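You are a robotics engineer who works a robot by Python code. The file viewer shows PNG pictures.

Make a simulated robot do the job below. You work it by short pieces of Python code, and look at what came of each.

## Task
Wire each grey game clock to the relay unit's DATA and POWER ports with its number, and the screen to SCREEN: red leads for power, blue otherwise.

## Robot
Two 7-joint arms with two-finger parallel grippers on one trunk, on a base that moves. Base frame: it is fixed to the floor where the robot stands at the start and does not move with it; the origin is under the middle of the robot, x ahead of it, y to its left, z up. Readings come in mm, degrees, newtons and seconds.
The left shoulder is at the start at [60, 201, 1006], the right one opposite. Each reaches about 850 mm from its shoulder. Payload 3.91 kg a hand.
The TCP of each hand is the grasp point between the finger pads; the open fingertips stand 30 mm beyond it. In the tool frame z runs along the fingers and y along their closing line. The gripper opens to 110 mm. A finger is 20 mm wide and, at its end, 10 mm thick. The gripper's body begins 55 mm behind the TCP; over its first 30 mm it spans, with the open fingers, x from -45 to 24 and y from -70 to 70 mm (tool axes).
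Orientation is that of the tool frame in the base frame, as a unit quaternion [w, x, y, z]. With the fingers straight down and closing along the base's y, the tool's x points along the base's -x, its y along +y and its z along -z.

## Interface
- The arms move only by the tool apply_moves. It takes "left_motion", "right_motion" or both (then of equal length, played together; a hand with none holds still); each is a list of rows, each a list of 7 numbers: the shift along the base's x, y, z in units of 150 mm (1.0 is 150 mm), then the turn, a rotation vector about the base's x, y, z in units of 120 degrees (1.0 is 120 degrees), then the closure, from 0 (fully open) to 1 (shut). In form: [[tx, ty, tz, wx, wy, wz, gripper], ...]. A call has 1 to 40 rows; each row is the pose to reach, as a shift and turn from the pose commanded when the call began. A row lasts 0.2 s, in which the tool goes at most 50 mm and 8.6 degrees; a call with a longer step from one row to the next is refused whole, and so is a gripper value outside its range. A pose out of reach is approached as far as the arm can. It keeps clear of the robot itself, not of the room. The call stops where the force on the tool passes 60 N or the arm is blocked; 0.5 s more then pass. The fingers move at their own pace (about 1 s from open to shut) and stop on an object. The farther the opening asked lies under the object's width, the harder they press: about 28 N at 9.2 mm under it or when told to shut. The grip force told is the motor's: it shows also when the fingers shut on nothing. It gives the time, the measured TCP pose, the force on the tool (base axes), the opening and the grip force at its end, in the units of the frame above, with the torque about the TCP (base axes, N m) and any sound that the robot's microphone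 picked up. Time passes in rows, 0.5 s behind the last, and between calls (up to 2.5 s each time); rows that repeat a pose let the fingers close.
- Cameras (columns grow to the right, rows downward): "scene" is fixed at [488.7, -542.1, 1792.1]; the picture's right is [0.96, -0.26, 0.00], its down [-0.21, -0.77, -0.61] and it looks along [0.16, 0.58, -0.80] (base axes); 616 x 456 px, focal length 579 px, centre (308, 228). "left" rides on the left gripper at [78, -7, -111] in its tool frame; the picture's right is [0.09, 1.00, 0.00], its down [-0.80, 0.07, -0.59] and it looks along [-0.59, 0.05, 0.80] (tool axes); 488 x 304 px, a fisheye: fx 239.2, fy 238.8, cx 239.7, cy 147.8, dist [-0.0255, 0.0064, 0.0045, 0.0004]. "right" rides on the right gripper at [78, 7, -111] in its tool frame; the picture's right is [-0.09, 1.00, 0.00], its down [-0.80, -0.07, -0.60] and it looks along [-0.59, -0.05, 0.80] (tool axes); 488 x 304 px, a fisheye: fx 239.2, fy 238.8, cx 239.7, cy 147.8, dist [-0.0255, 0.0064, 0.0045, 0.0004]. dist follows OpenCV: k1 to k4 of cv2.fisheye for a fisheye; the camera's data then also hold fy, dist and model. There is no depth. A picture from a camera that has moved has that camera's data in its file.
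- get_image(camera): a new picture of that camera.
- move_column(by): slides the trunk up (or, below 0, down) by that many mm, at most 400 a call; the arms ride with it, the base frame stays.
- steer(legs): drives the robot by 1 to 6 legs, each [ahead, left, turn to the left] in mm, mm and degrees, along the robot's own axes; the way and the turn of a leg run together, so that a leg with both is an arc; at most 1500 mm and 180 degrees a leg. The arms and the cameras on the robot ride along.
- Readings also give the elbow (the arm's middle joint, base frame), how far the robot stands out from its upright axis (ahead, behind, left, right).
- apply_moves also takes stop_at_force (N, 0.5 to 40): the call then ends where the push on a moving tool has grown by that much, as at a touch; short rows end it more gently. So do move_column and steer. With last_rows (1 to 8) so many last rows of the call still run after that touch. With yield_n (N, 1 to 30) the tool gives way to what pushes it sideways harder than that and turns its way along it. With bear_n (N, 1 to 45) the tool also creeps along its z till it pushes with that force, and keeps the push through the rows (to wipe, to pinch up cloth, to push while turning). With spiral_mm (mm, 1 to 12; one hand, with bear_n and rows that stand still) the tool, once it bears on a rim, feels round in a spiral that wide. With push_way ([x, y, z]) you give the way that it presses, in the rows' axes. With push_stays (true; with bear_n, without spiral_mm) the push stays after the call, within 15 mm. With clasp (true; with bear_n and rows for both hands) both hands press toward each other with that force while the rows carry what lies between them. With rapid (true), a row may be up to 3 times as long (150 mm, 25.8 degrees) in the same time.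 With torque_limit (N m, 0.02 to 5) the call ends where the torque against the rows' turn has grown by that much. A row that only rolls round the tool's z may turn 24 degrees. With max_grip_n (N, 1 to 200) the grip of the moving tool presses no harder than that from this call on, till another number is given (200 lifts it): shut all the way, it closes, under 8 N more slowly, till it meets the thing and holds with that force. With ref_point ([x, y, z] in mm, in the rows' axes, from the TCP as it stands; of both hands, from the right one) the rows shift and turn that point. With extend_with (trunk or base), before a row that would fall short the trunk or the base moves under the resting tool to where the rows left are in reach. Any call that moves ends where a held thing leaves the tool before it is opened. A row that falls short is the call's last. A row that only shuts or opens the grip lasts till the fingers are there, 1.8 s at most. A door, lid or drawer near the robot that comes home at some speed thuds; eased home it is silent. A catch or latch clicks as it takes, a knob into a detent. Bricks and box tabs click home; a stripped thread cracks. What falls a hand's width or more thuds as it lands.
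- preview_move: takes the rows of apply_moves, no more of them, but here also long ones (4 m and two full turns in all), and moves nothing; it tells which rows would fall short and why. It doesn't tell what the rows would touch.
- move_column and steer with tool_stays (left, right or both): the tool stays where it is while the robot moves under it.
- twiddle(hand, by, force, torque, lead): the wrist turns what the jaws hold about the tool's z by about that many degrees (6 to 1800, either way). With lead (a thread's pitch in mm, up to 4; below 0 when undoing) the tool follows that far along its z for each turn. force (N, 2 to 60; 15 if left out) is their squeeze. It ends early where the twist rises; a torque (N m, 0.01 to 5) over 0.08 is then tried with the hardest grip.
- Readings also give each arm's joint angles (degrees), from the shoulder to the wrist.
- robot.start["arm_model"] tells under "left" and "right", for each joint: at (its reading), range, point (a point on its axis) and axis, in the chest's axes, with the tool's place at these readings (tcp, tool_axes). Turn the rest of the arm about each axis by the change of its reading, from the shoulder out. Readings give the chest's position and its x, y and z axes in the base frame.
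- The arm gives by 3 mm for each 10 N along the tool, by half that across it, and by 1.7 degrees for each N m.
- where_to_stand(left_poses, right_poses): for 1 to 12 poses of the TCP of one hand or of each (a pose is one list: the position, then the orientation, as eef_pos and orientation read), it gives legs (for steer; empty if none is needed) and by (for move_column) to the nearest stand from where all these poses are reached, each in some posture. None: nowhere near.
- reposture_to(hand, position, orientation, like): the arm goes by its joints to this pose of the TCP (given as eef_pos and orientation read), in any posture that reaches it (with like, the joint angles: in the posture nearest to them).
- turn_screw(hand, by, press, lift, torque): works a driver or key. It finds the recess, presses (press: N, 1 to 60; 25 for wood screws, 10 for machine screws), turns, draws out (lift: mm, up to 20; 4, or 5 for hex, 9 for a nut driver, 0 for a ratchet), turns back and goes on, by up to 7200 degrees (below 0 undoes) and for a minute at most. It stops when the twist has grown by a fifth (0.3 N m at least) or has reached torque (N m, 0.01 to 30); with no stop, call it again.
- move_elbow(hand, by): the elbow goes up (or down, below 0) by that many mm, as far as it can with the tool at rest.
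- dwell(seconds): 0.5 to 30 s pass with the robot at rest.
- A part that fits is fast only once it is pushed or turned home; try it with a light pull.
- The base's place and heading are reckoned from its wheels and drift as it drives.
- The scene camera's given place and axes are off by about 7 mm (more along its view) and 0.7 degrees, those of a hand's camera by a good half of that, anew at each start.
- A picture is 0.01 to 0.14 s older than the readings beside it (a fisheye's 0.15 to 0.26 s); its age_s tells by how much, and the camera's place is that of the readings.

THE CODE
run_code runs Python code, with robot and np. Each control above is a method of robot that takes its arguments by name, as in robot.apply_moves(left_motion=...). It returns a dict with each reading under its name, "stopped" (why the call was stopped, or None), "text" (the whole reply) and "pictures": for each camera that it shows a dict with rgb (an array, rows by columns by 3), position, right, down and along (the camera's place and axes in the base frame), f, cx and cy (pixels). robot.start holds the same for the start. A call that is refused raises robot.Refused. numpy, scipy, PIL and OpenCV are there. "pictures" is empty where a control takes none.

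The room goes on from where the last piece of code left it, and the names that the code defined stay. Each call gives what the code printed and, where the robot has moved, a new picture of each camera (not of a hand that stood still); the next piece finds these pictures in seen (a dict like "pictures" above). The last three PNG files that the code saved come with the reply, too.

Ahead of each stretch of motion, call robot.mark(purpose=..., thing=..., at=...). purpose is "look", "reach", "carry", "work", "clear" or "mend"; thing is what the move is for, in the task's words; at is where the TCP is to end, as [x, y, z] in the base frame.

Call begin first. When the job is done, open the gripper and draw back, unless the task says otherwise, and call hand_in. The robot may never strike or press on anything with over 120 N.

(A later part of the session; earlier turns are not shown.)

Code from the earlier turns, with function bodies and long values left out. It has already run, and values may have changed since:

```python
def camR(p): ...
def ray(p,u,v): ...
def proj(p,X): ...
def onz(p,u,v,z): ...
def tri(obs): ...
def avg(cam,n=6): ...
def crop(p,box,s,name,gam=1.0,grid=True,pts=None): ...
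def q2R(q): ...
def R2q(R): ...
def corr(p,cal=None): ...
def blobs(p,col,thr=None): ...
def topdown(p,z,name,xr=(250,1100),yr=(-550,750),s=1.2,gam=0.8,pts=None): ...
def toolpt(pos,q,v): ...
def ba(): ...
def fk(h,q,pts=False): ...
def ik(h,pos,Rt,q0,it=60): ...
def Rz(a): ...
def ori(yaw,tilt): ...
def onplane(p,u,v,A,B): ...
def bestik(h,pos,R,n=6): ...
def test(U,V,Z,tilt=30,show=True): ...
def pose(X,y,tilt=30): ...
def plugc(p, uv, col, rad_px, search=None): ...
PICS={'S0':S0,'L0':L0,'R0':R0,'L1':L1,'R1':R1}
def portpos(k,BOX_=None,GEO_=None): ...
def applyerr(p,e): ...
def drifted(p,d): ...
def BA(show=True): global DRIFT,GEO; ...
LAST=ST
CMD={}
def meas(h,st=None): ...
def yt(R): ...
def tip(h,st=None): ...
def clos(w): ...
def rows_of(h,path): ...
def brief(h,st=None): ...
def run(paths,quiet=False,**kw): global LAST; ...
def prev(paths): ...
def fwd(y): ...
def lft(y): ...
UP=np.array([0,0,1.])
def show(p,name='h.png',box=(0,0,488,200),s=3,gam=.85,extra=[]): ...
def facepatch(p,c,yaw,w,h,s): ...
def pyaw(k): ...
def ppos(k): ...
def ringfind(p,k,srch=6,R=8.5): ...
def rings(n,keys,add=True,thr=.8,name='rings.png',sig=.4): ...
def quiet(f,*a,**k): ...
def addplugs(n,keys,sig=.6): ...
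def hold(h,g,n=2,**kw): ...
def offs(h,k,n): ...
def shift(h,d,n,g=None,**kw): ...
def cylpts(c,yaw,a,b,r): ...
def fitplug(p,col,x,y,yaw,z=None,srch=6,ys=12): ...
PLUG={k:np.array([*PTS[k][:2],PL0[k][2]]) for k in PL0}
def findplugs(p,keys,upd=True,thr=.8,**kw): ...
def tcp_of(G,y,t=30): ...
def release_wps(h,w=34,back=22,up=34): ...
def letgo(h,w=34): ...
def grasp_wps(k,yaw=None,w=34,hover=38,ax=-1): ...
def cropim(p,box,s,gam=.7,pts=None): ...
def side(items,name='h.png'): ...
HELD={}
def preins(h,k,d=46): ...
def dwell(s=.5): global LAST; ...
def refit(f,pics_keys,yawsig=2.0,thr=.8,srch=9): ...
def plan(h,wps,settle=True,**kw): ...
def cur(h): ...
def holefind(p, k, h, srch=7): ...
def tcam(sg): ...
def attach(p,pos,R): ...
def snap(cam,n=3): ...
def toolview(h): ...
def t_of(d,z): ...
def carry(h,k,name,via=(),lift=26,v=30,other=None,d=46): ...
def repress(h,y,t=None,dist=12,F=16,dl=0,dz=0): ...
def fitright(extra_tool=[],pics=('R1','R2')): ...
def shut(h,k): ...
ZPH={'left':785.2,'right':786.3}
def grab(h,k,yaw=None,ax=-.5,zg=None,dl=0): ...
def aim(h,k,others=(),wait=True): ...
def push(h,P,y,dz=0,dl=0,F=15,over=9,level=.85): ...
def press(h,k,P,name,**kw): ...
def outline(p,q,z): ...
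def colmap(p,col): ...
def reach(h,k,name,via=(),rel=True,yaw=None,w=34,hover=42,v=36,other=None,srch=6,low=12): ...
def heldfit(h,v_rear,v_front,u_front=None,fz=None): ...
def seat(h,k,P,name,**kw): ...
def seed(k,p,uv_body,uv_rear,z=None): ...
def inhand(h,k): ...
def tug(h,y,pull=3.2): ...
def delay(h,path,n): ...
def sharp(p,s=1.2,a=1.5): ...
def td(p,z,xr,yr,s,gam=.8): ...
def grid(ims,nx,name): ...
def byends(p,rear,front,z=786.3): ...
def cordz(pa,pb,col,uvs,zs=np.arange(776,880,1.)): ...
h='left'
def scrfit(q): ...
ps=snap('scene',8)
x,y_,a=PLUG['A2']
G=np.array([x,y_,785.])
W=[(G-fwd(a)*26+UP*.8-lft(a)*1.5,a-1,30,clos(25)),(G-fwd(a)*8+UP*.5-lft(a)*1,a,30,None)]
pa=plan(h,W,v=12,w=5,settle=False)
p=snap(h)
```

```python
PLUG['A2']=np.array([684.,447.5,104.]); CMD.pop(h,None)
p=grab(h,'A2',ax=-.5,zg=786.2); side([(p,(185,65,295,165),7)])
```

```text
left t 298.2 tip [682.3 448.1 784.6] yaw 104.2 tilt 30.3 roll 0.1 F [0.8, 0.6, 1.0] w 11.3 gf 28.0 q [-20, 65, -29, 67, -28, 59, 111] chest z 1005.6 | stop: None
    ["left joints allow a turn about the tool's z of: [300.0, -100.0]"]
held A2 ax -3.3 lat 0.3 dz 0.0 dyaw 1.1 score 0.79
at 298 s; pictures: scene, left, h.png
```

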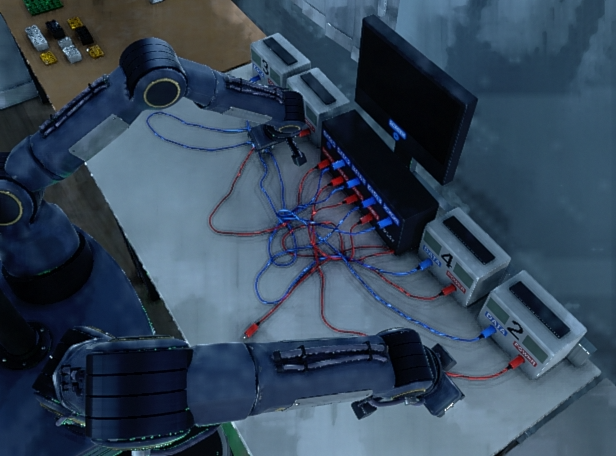

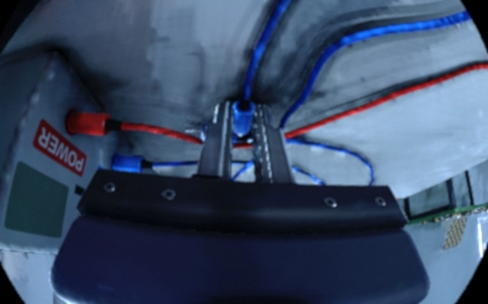

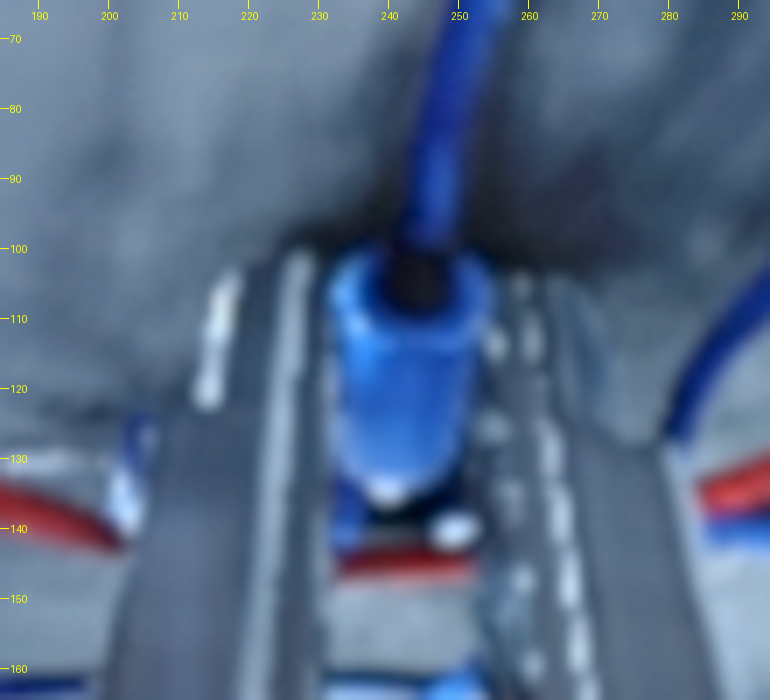

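```python
HELD[h]['ax']=-1.8
G,y=preins(h,'SV',d=50); T=tip(h)
robot.mark(purpose='carry',thing="screen lead to the screen's port",at=tcp_of(G+fwd(y)*37,y))
W=[(T-fwd(104)*40+UP*9,102,30,None),(np.array([700,352,838.]),80,30,None),(np.array([738,268,915.]),42,30,None),(G-fwd(y)*55+UP*4,y+2,30,None),(G,y,30,None)]
pa=plan(h,W,v=30,settle=False); print(len(pa)); r=prev({h:pa+[(tcp_of(G+fwd(y)*48,y),ori(y,30),1.,y)]})
if 'every row is in reach' in r['text']:
    run({h:pa})
    X,Xz,p=aim(h,'SV',[])
```

```text
17
every row is in reach
left t 302.1 tip [877.7 232.8 946.6] yaw 17.3 tilt 29.8 roll -0.2 F [0.3, 0.1, -0.3] w 11.3 gf 28.0 q [-24, 63, 1, 43, -35, 57, 35] chest z 1005.7 | stop: None
    ["left joints allow a turn about the tool's z of: [210.0, -150.0]"]
hole SV [238.6 144.5] score 0.94 left 0.5 up -0.9 | at port height: fwd -1.9 left 0.4
plug line [[244.5, 96.2], [240.5, 133.5], [237.6, 145.9]] F [-0.2, 0.7, -0.3]
at 303 s; pictures: scene, left, h.png
```

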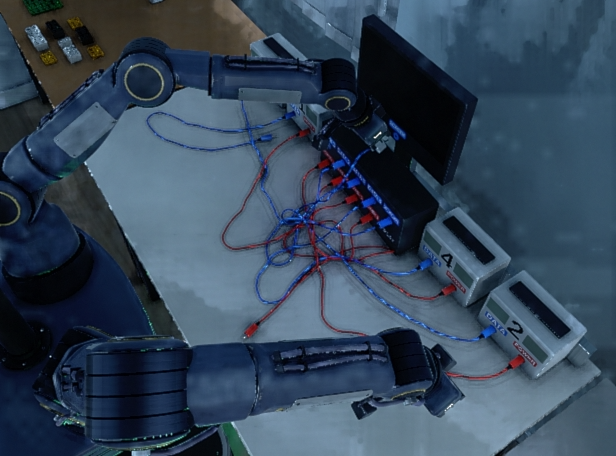

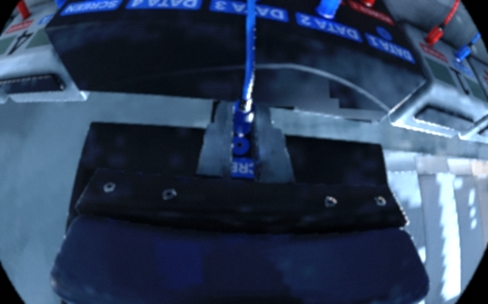

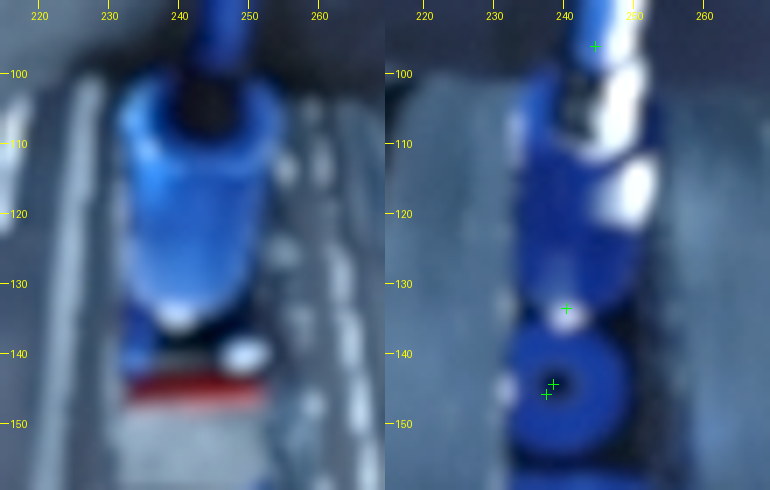

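```python
heldfit(h,98.3,134.6,240.4)
seat(h,'SV',(X+Xz)/2,"screen lead into the screen's port",over=7,level=.6)
ps2=snap('scene',6); side([(PICS['S1'],(345,5,490,200),4),(ps2,(345,5,490,200),4)],'sc.png')
```

```text
front 12.9 ahead, 0.3 up, pitch 0.8, lat 0.0
to go 33.9, lat 0.7, up -1.2, tilt 29.5
left t 305.6 tip [911.4 243.3 945.2] yaw 17.5 tilt 28.6 roll 0.2 F [-4.0, 1.3, -0.7] w 11.3 gf 27.4 q [-22, 75, 2, 20, -33, 68, 26] chest z 1005.7 | stop: stopped in row 11 (left hand): the force on the tool changed by as much as was asked; the commanded pose now lies on the row's line, as far along as the tool got
    ["left joints allow a turn about the tool's z of: [200.0, -150.0]", 'heard: snap', "stopped in row 11 (left hand): the force on the tool changed by as much as was asked; the commanded pose now lies on the row's line, as far along as the tool got"]
barrel to face -2.0 lat 0.7 up 0.3 torque [0.04, 0.06, 0.04]
tug: went -0.1, pull 7.1 N []
OK
at 306 s; pictures: scene, left, h.png, sc.png
```

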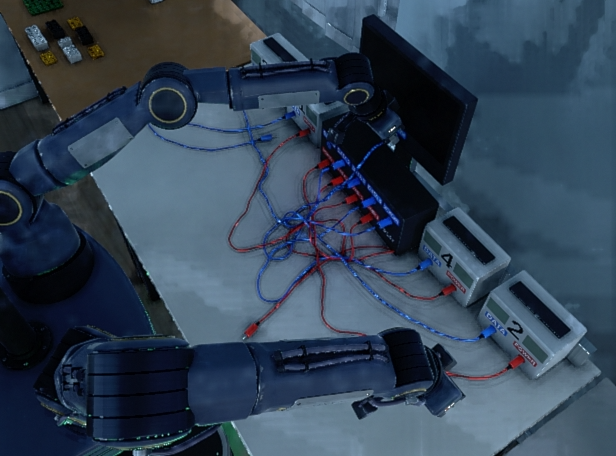

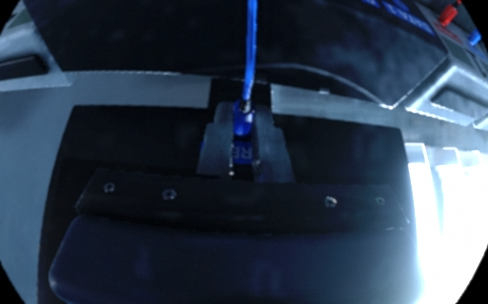

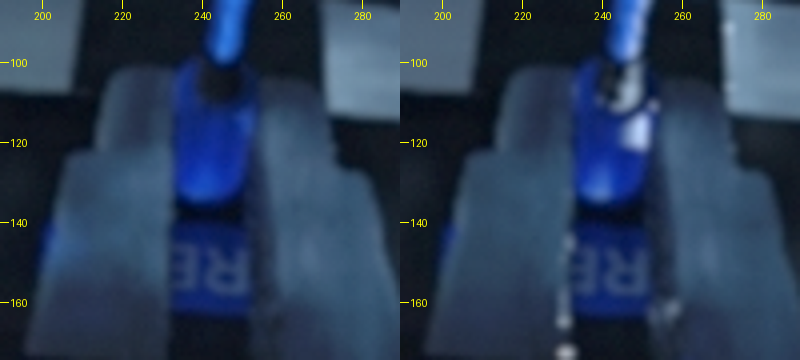

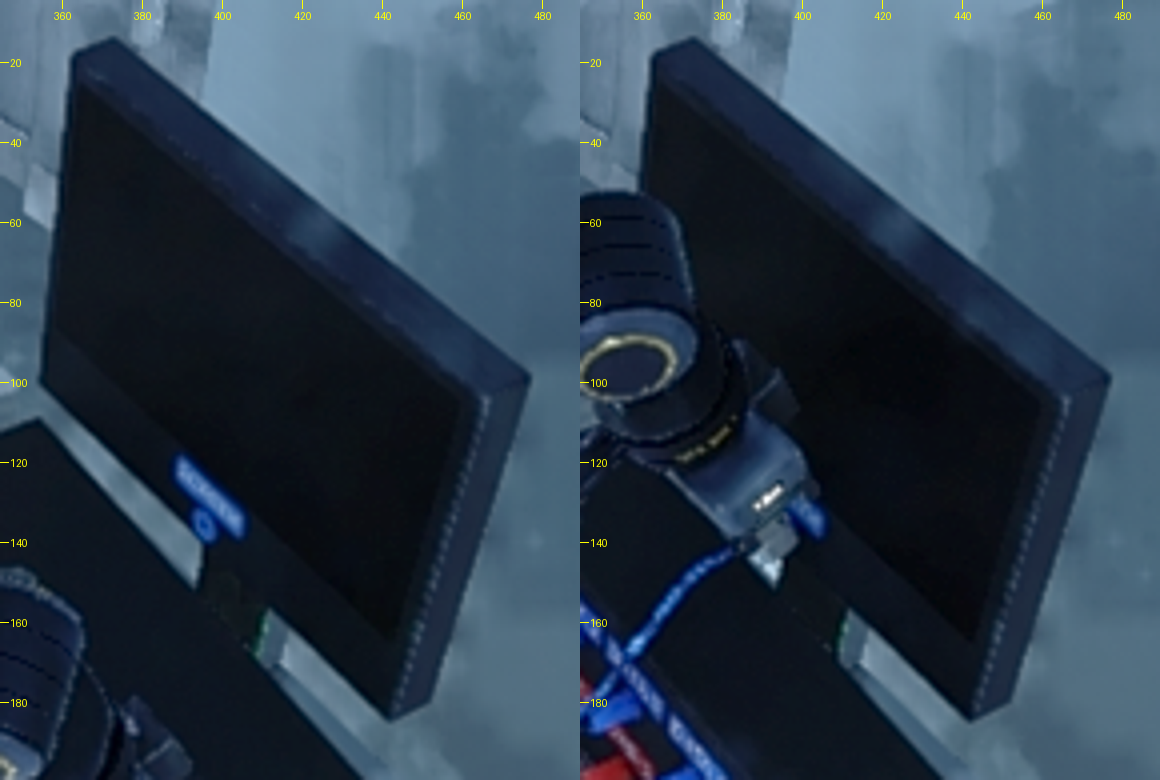

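```python
PLUG['C2']=np.array([693.,476.5,6.]); findplugs(ps2,['C2'],thr=.6,z=785.2,upd=False)
letgo(h)
p=reach(h,'C2','blue lead of clock 1 (free plug)',via=[(np.array([770,320,965.]),13,30,None),(np.array([685,450,870.]),8,30,None)],w=30)
topdown(corr(p),785,'tl.png',xr=(620,770),yr=(390,560),s=6)
```

```text
C2 [692.4 475.5   4.6] score 0.92 change [-0.6 -1.  -1.4] 
left t 311.2 tip [686.2 474.  799. ] yaw 6.2 tilt 29.3 roll -0.2 F [0.8, 0.1, -0.1] w 29.6 gf 0.0 q [15, 42, 4, 93, -32, 16, 0] chest z 1006.0 | stop: None
    ["left joints allow a turn about the tool's z of: [200.0, -250.0]"]
C2 [692.7 476.6   5. ] score 0.68 change [-0.3  0.1 -1. ]
at 312 s; pictures: scene, left, h.png, tl.png
```

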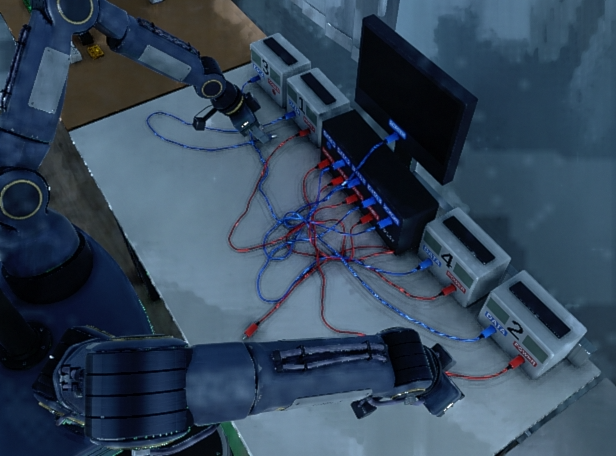

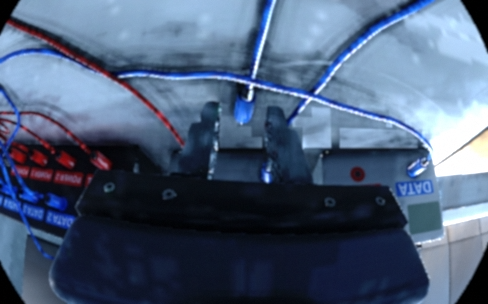

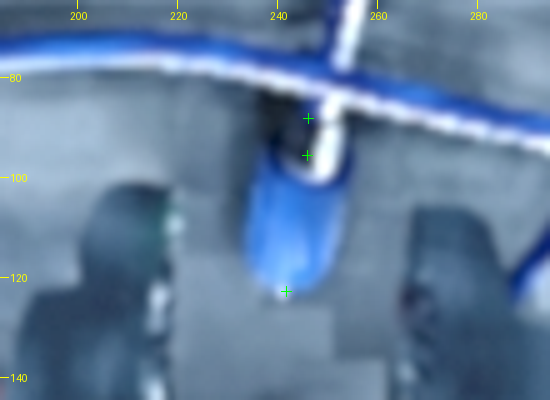

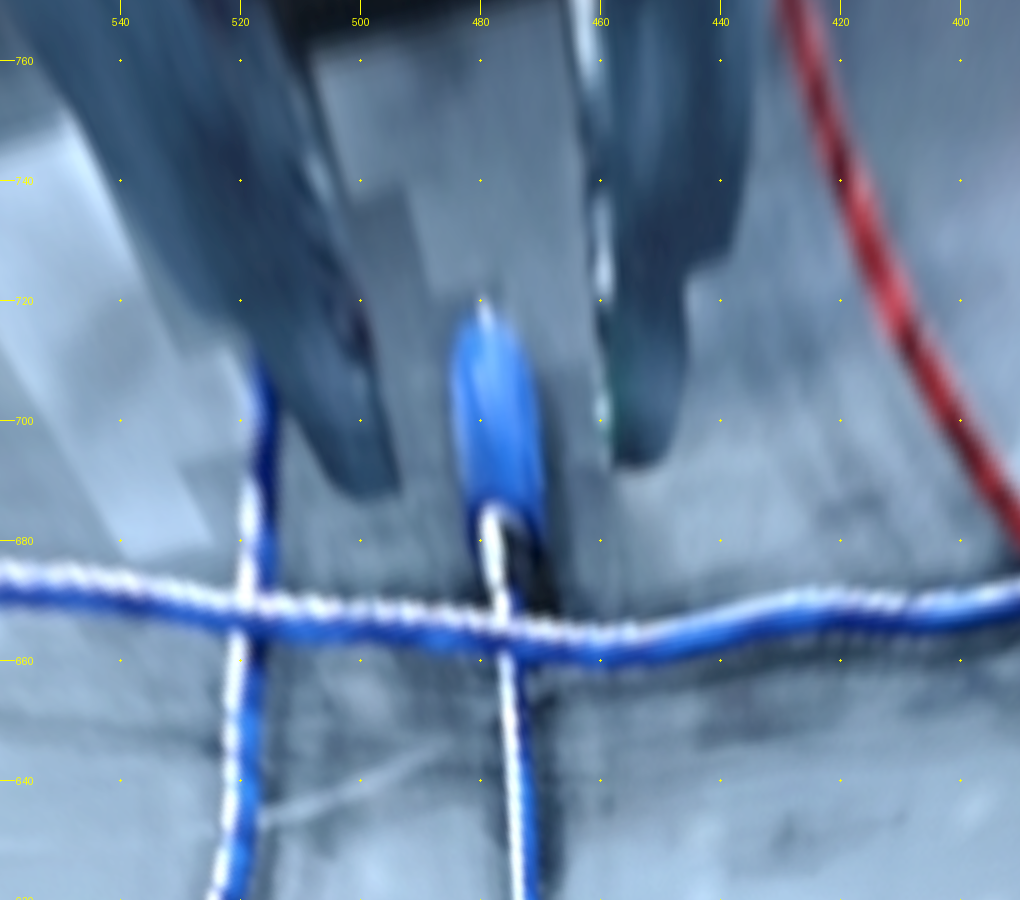

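```python
CMD.pop(h,None)
grab(h,'C2',ax=-.5,zg=785.2)
if 10.5<LAST['left_gripper_opening' if 'left_gripper_opening' in LAST else [k for k in LAST if k.startswith('left') and ('open' in k or 'width' in k)][0]]<13:
    G,y=preins(h,'D1')
    carry(h,'D1','blue lead of clock 1 to DATA 1',via=[(np.array([722,410,846.]),9,30,None),(G-fwd(y)*14+lft(y)*10,12.5,30,None)],lift=22)
    X,Xz,p=aim(h,'D1',[])
```

```text
left t 313.3 tip [691.3 476.2 784.9] yaw 4.7 tilt 30.0 roll -0.1 F [-0.7, 0.4, 1.5] w 11.5 gf 27.8 q [16, 44, 4, 92, -32, 14, -1] chest z 1006.0 | stop: None
    ["left joints allow a turn about the tool's z of: [200.0, -250.0]"]
held C2 ax 3.7 lat -0.1 dz -0.1 dyaw -0.7 score 0.53
left t 315.4 tip [758.2 324.7 862. ] yaw 12.8 tilt 30.2 roll -0.2 F [1.2, 0.6, 0.0] w 11.5 gf 28.0 q [-19, 45, -12, 87, -34, 24, 32] chest z 1005.9 | stop: None
    ["left joints allow a turn about the tool's z of: [230.0, -210.0]"]
hole D1 [238.9 148. ] score 0.93 left 0.1 up -0.2 | at port height: fwd -0.5 left 0.1
plug line [[243.8, 100.9], [239.9, 136.7], [237.4, 147.1]] F [0.3, -0.7, 0.3]
at 316 s; pictures: scene, left, h.png
```

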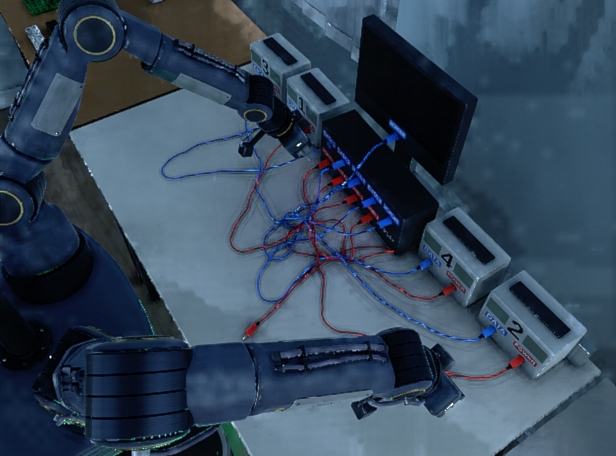

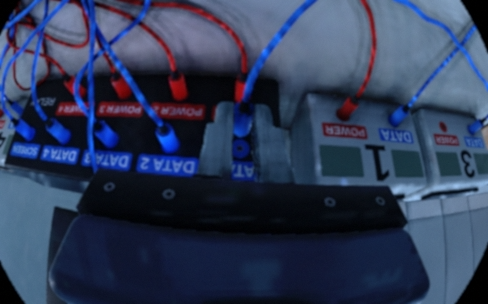

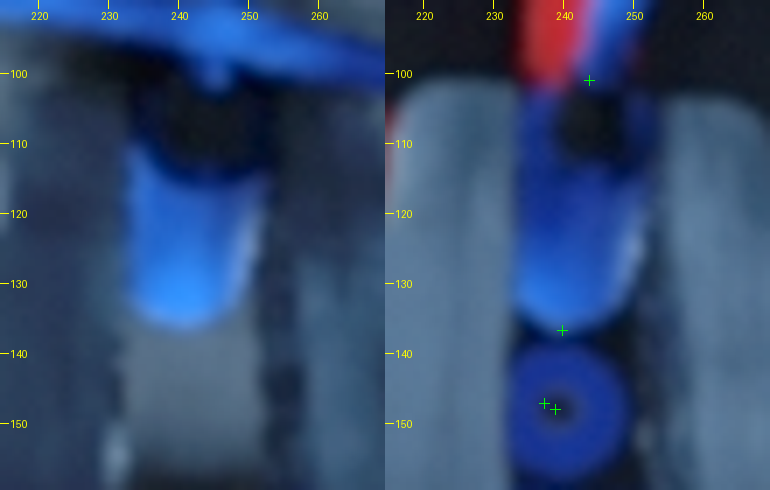

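```python
heldfit(h,100.8,137.1,240.0)
seat(h,'D1',(X+Xz)/2,'blue lead of clock 1 into DATA 1',over=10,level=.6)
ps=snap('scene',8); crop(ps,(205,165,425,365),5,'sc.png',gam=.7)
```

```text
front 16.0 ahead, 0.9 up, pitch 3.0, lat -0.0
to go 35.2, lat 1.2, up -0.2, tilt 28.2
left t 318.8 tip [795.4 333.5 862.6] yaw 13.3 tilt 28.0 roll 0.0 F [4.1, 2.2, -2.6] w 11.5 gf 28.0 q [-15, 51, -7, 75, -30, 33, 26] chest z 1005.0 | stop: stopped in row 12 (left hand): the force on the tool changed by as much as was asked; the commanded pose now lies on the row's line, as far along as the tool got
    ["left joints allow a turn about the tool's z of: [220.0, -200.0]", 'heard: snap', "stopped in row 12 (left hand): the force on the tool changed by as much as was asked; the commanded pose now lies on the row's line, as far along as the tool got"]
barrel to face -3.3 lat 0.7 up 0.4 torque [0.01, -0.01, 0.02]
already pulling 4.5
OK
at 319 s; pictures: scene, left, h.png, sc.png
```

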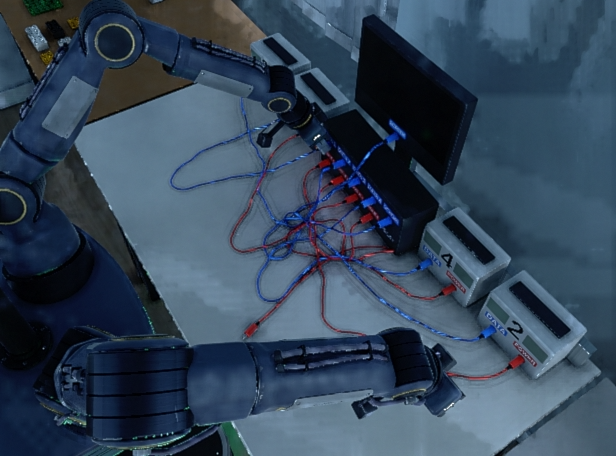

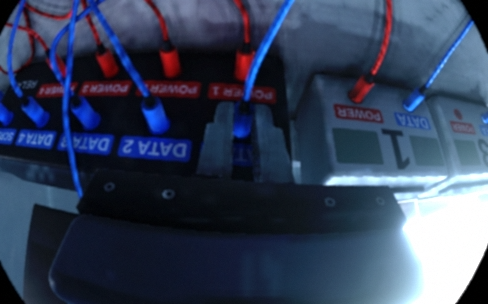

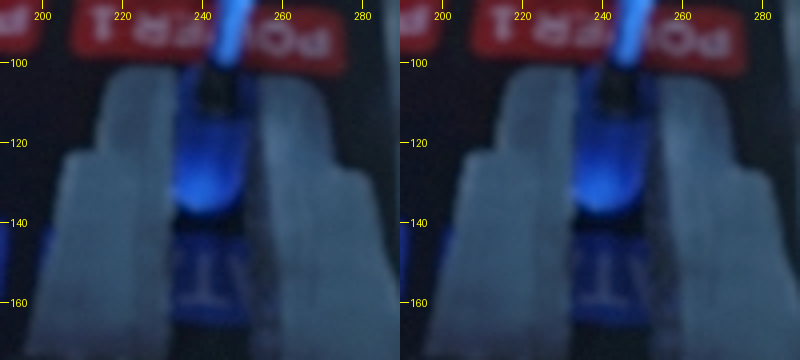

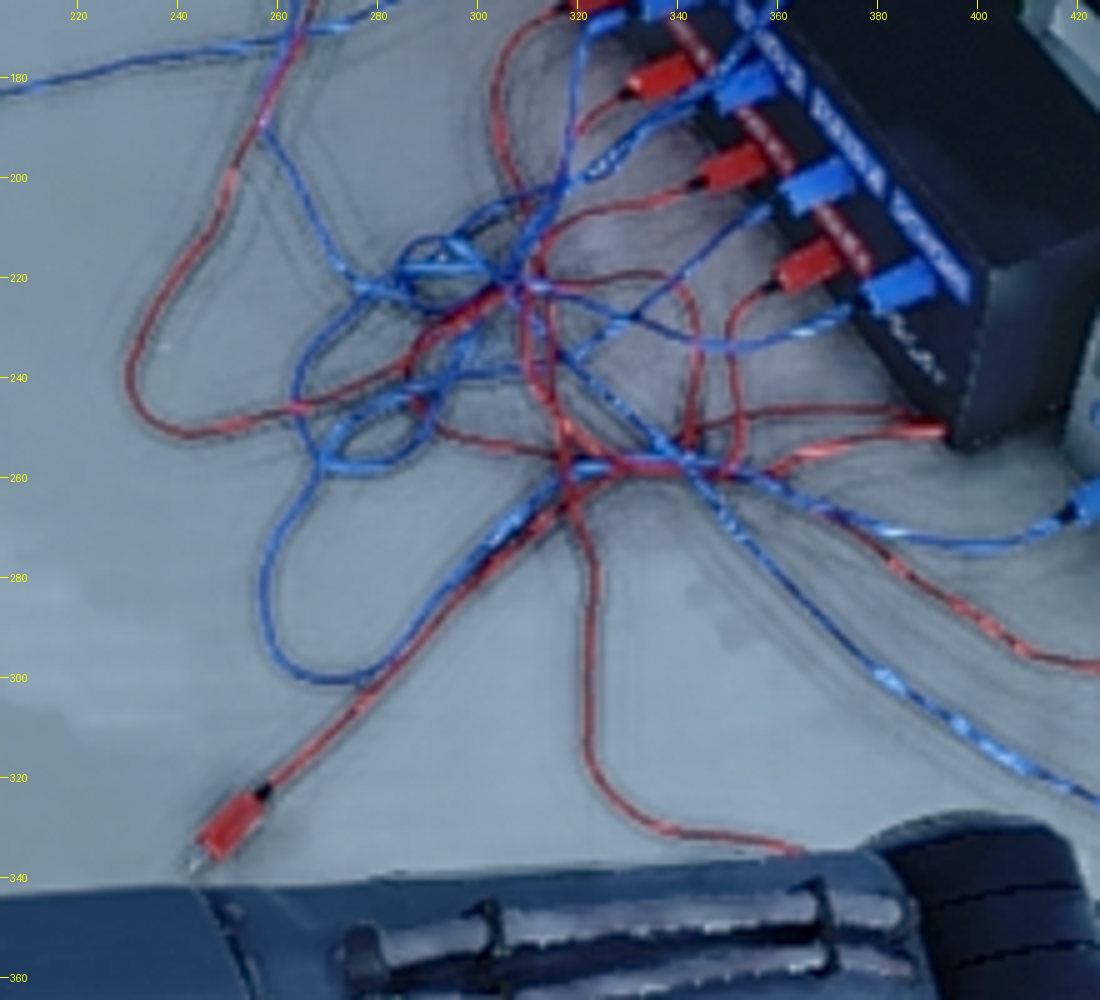

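```python
letgo(h)
seed('F1',ps,(250.5,329.5),(257,323),z=785.2)
robot.mark(purpose='reach',thing='red lead of clock 3 (free plug)',at=tcp_of(np.r_[PLUG['F1'][:2],785.],PLUG['F1'][2]))
W=release_wps(h,back=28,up=42)+[(np.array([722,240,912.]),-15,14,clos(80)),(np.array([700,125,880.]),-50,0,0.)]
pa=plan(h,W,v=34,settle=False); r=prev({h:pa})
if 'every row is in reach' in r['text']:
    run({h:pa}); dwell(); p=snap(h,8); PICS['knot']=p
    topdown(corr(p),788,'tl.png',xr=(620,880),yr=(-30,260),s=4.5)
    crop(p,(110,0,380,190),5,'lc.png',gam=.75)
```

```text
F1 [ 543.   -25.6 -145.9] score 0.95 change [0.9 0.2 0. ] 
every row is in reach
left t 323.1 tip [700.2 122.7 882.2] yaw -49.9 tilt 0.0 roll 0.0 F [-0.9, -0.5, 0.5] w 108.5 gf 0.1 q [-25, 58, 13, 66, -29, 71, -20] chest z 1005.8 | stop: None
    ["left joints allow a turn about the tool's z of: [160.0, -230.0]"]
at 324 s; pictures: scene, left, tl.png, lc.png
```

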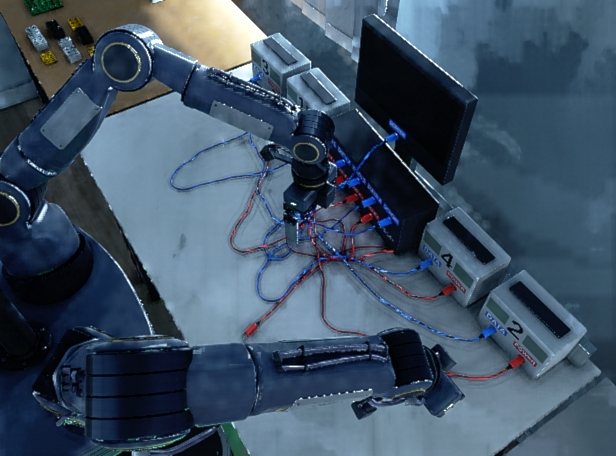

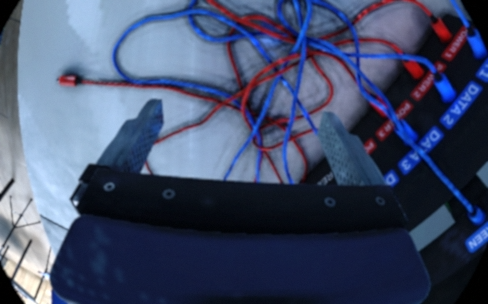

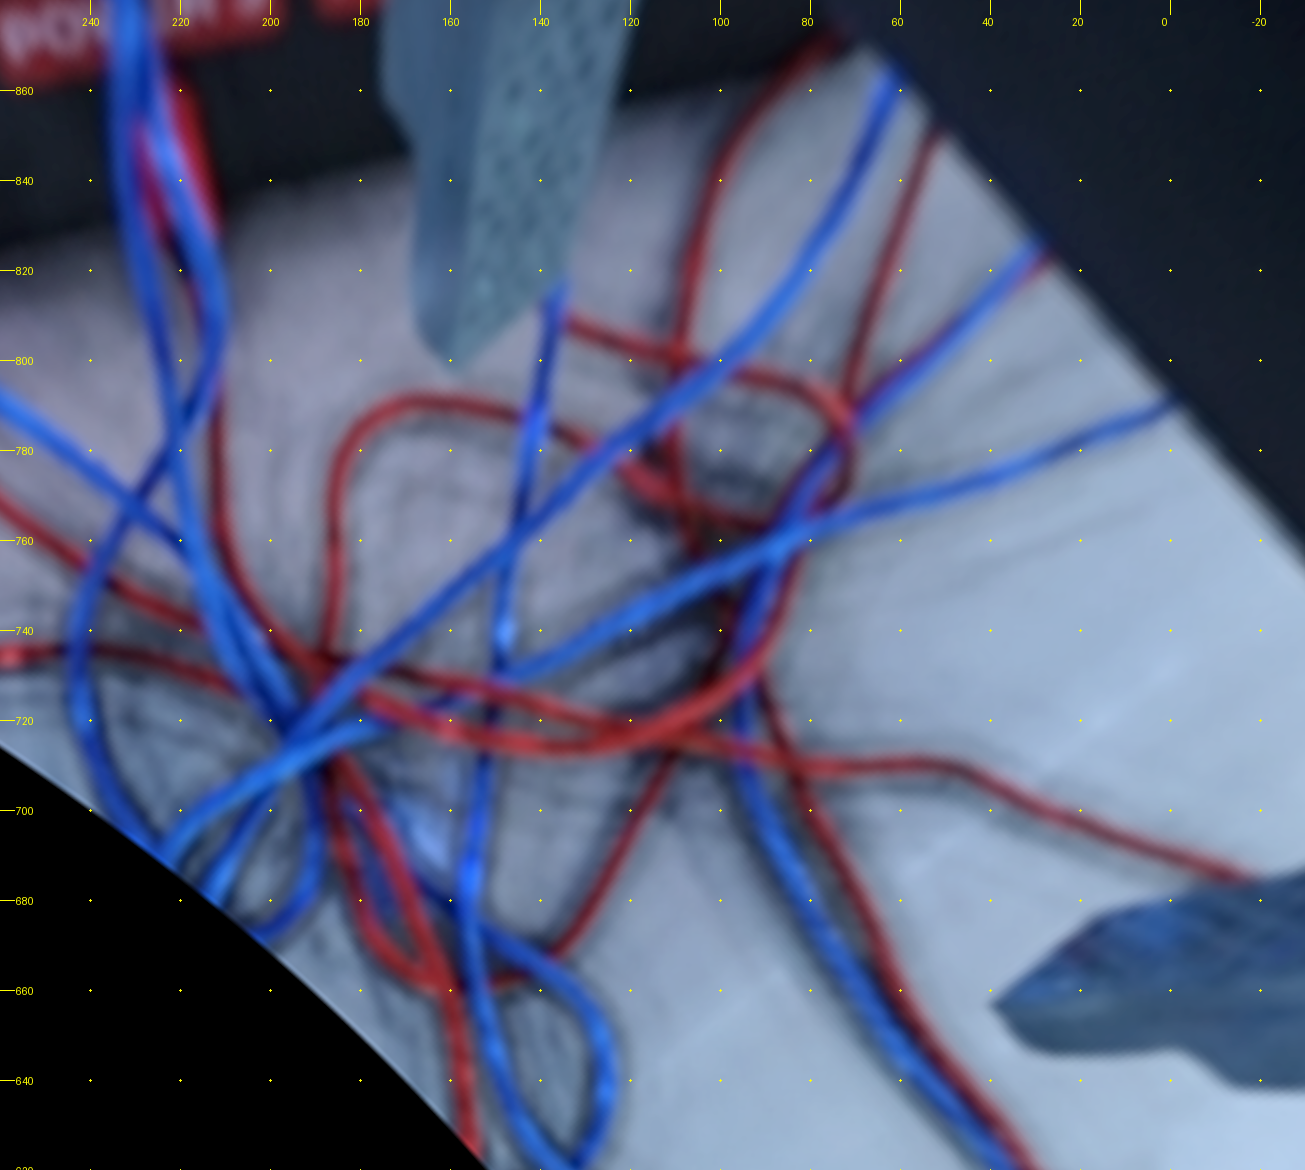

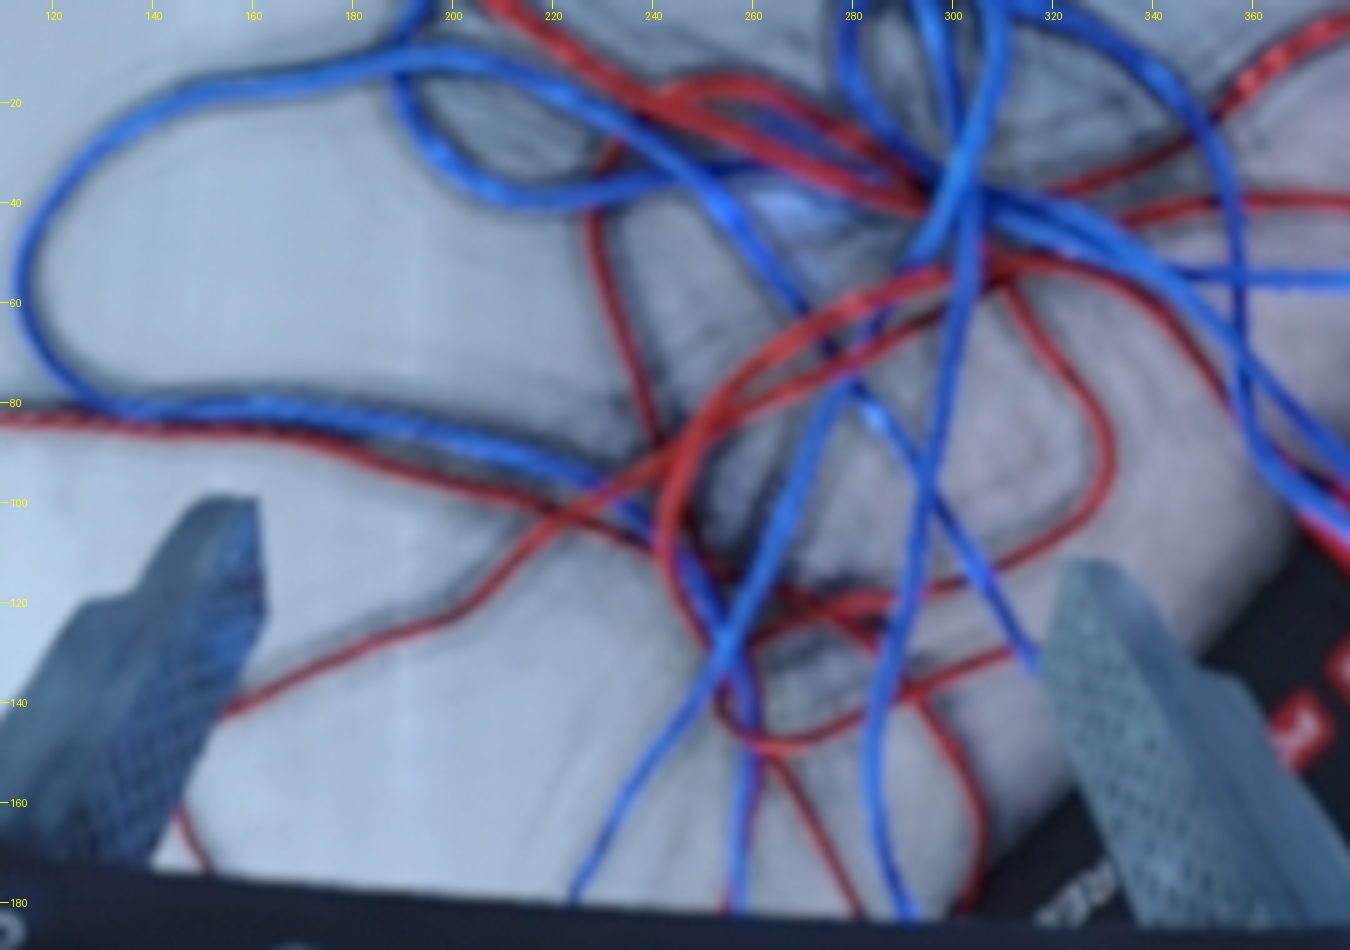

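```python
a=PLUG['F1'][2]
g=grasp_wps('F1',yaw=a,w=34,hover=42)
r=prev({h:plan(h,[(np.array([625,50,868.]),-112,20,clos(50))]+g,v=36,settle=False)})
if 'every row is in reach' in r['text']:
    p=reach(h,'F1','red lead of clock 3 (free plug)',via=[(np.array([625,50,868.]),-112,20,clos(50))],rel=False,yaw=a)
```

```text
every row is in reach
left t 327.1 tip [545.4 -23.1 798.5] yaw -146.1 tilt 30.1 roll 0.3 F [-0.6, -0.7, 0.1] w 34.1 gf 0.0 q [-13, 74, 42, 78, -32, 69, -98] chest z 1005.4 | stop: None
    ["left joints allow a turn about the tool's z of: [90.0, -320.0]"]
F1 [ 541.1  -25.1 -146.2] score 0.83 change [-1.9  0.5 -0.3]
at 328 s; pictures: scene, left, h.png
```

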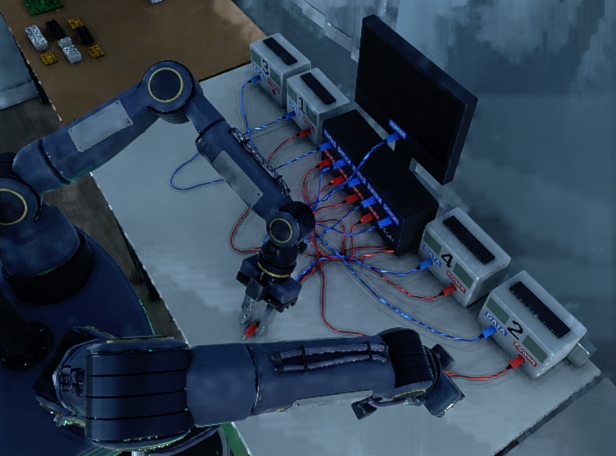

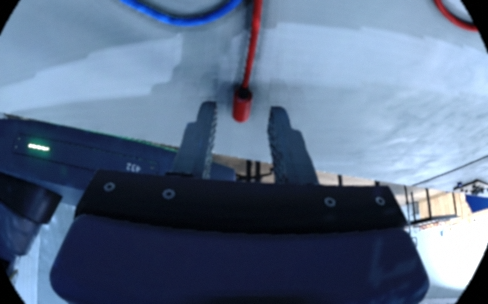

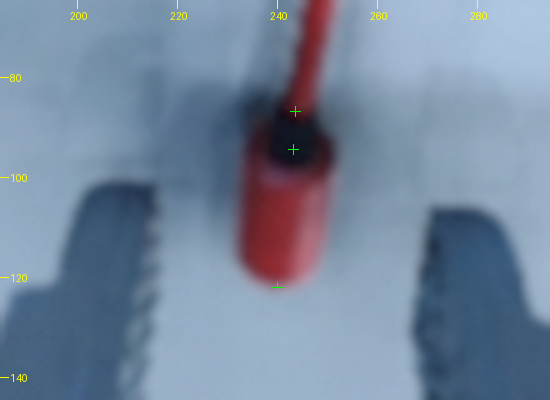

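```python
CMD.pop(h,None)
grab(h,'F1',ax=-.5,zg=785.0)
HELD[h]['endyaw']=pyaw('c3P')
G,y=preins(h,'c3P'); T=tip(h)
robot.mark(purpose='carry',thing="red lead of clock 3 to the clock's POWER port",at=tcp_of(G+fwd(y)*33,y))
W=[(T+[5,4,28],-144,30,None),(np.array([580,28,900.]),-100,30,None),(np.array([598,110,945.]),-35,30,None),(np.array([590,260,955.]),10,30,None)]
pa=plan(h,W,v=28,settle=False); print(len(pa)); r=prev({h:pa})
if 'every row is in reach' in r['text'] and abs(HELD[h]['ax'])<5:
    run({h:pa}); dwell(); print(LAST['left_wrist_force'])
    ps=snap('scene',8); crop(ps,(205,135,445,335),5,'sc.png',gam=.7)
```

```text
left t 329.2 tip [542.5 -25.3 784.6] yaw -146.2 tilt 30.0 roll -0.0 F [1.9, -1.1, 5.3] w 11.4 gf 28.2 q [-14, 76, 41, 78, -32, 69, -99] chest z 1004.9 | stop: None
    ["left joints allow a turn about the tool's z of: [90.0, -320.0]"]
held F1 ax -0.4 lat 0.6 dz -0.0 dyaw 1.1 score 0.77
24
every row is in reach
left t 334.5 tip [590.2 260.5 954.5] yaw 10.0 tilt 30.1 roll -0.2 F [-0.1, 0.1, -0.6] w 11.6 gf 27.9 q [-40, 15, -17, 119, -43, 31, 47] chest z 1005.8 | stop: None
    ["left joints allow a turn about the tool's z of: [230.0, -220.0]"]
[0.1, 0.7, -0.5]
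at 335 s; pictures: scene, left, sc.png
```

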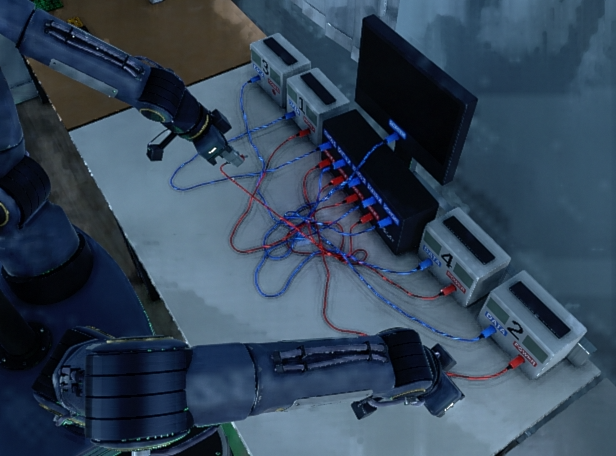

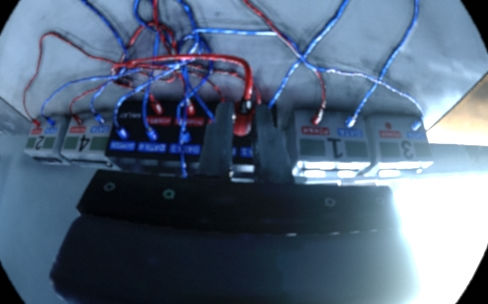

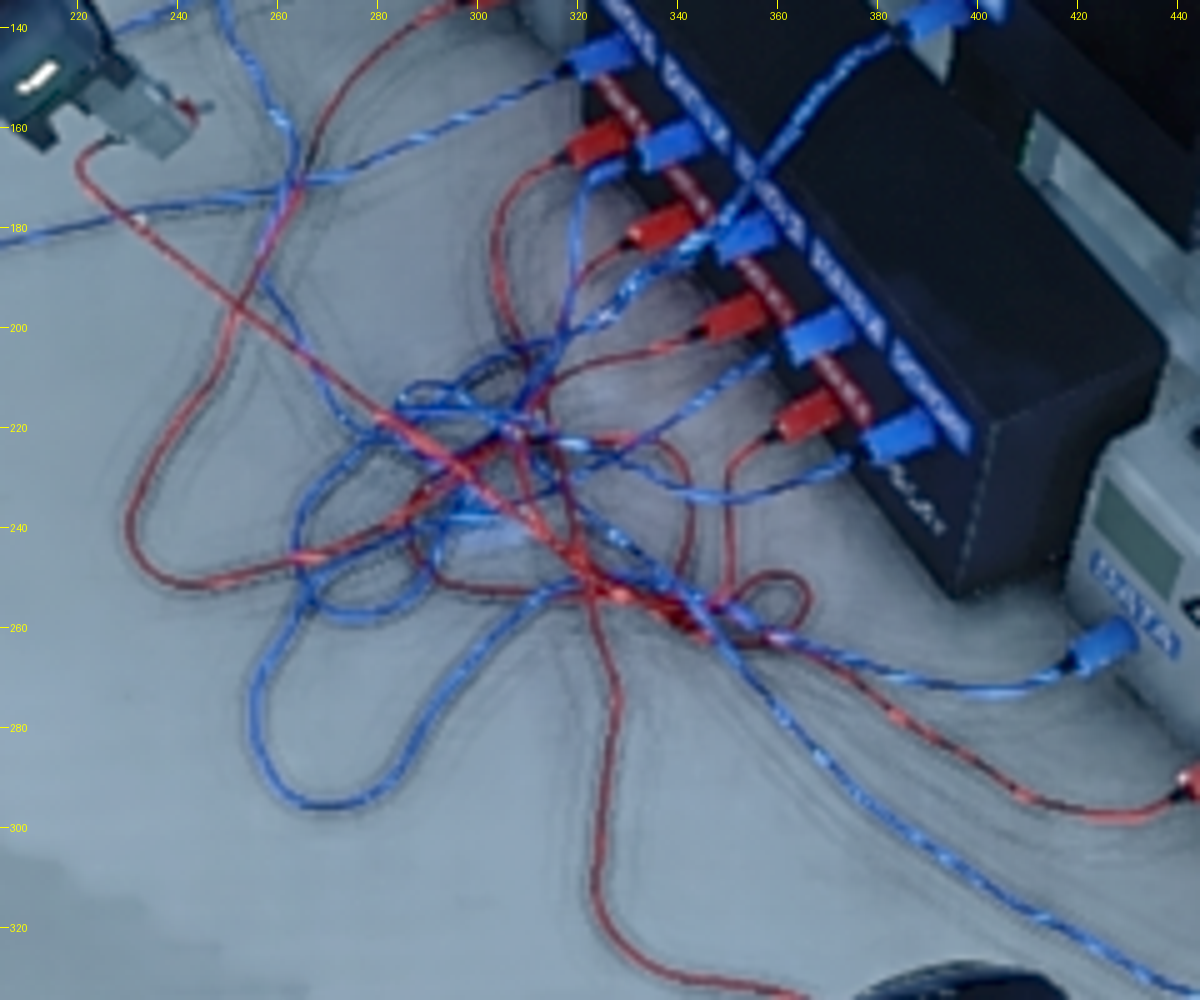

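```python
W=[(np.array([600,410,925.]),17,30,None)]
pa=plan(h,W,v=18,settle=False); print(len(pa)); r=prev({h:pa})
run({h:pa}); dwell(); print(LAST['left_wrist_force'])
ps=snap('scene',8); crop(ps,(205,135,445,335),5,'sc.png',gam=.7)
```

```text
10
every row is in reach
left t 337.3 tip [599.8 410.8 922.5] yaw 16.9 tilt 30.0 roll -0.1 F [-0.1, 0.1, -0.4] w 11.6 gf 28.4 q [-17, 16, -19, 113, -33, 23, 22] chest z 1005.8 | stop: None
    ["left joints allow a turn about the tool's z of: [210.0, -230.0]"]
[0.0, -0.5, -0.5]
at 338 s; pictures: scene, left, sc.png
```

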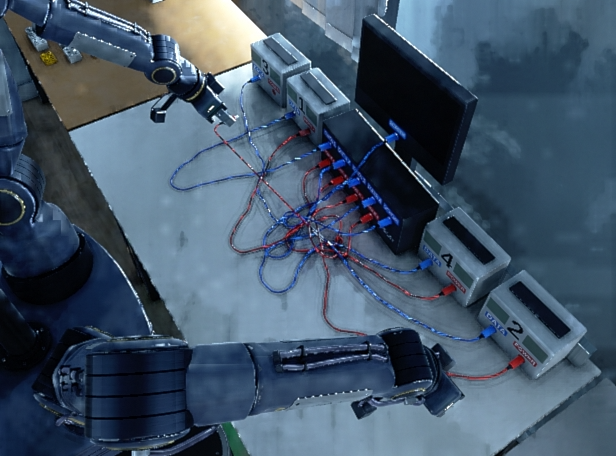

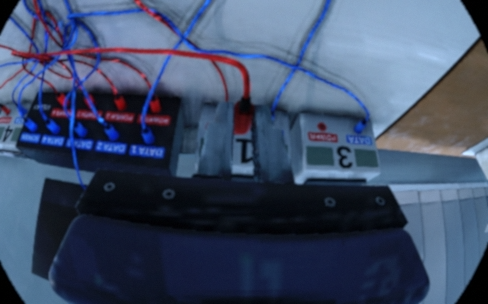

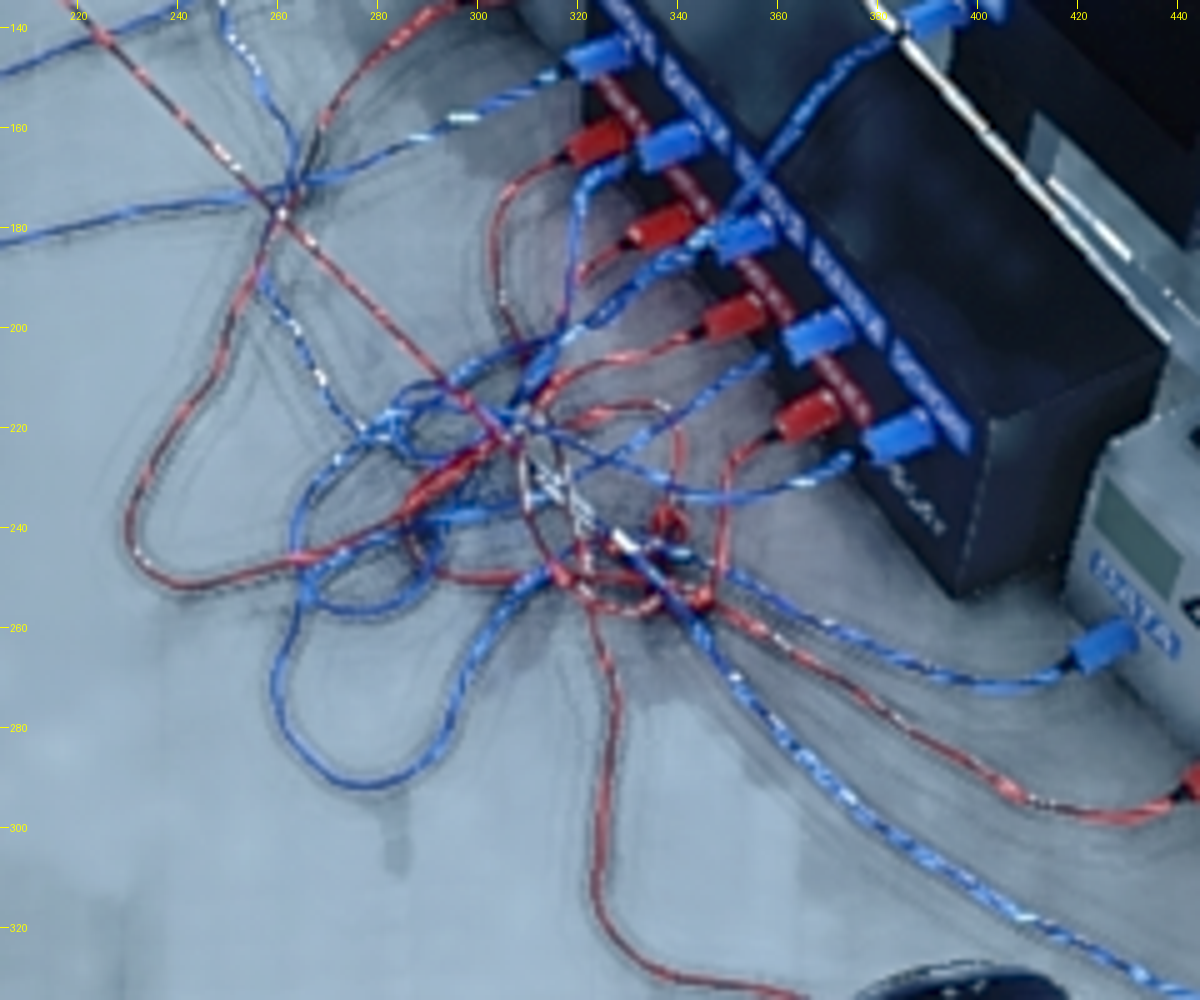

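```python
ps=snap('scene',14); pr=snap('right',8); pl=snap('left',8)
crop(ps,(290,200,375,275),12,'sc.png',gam=.75)
side([(pr,(400,0,488,110),7),(pl,(0,0,110,110),7)])
```

```text
at 338 s; pictures: sc.png, h.png
```

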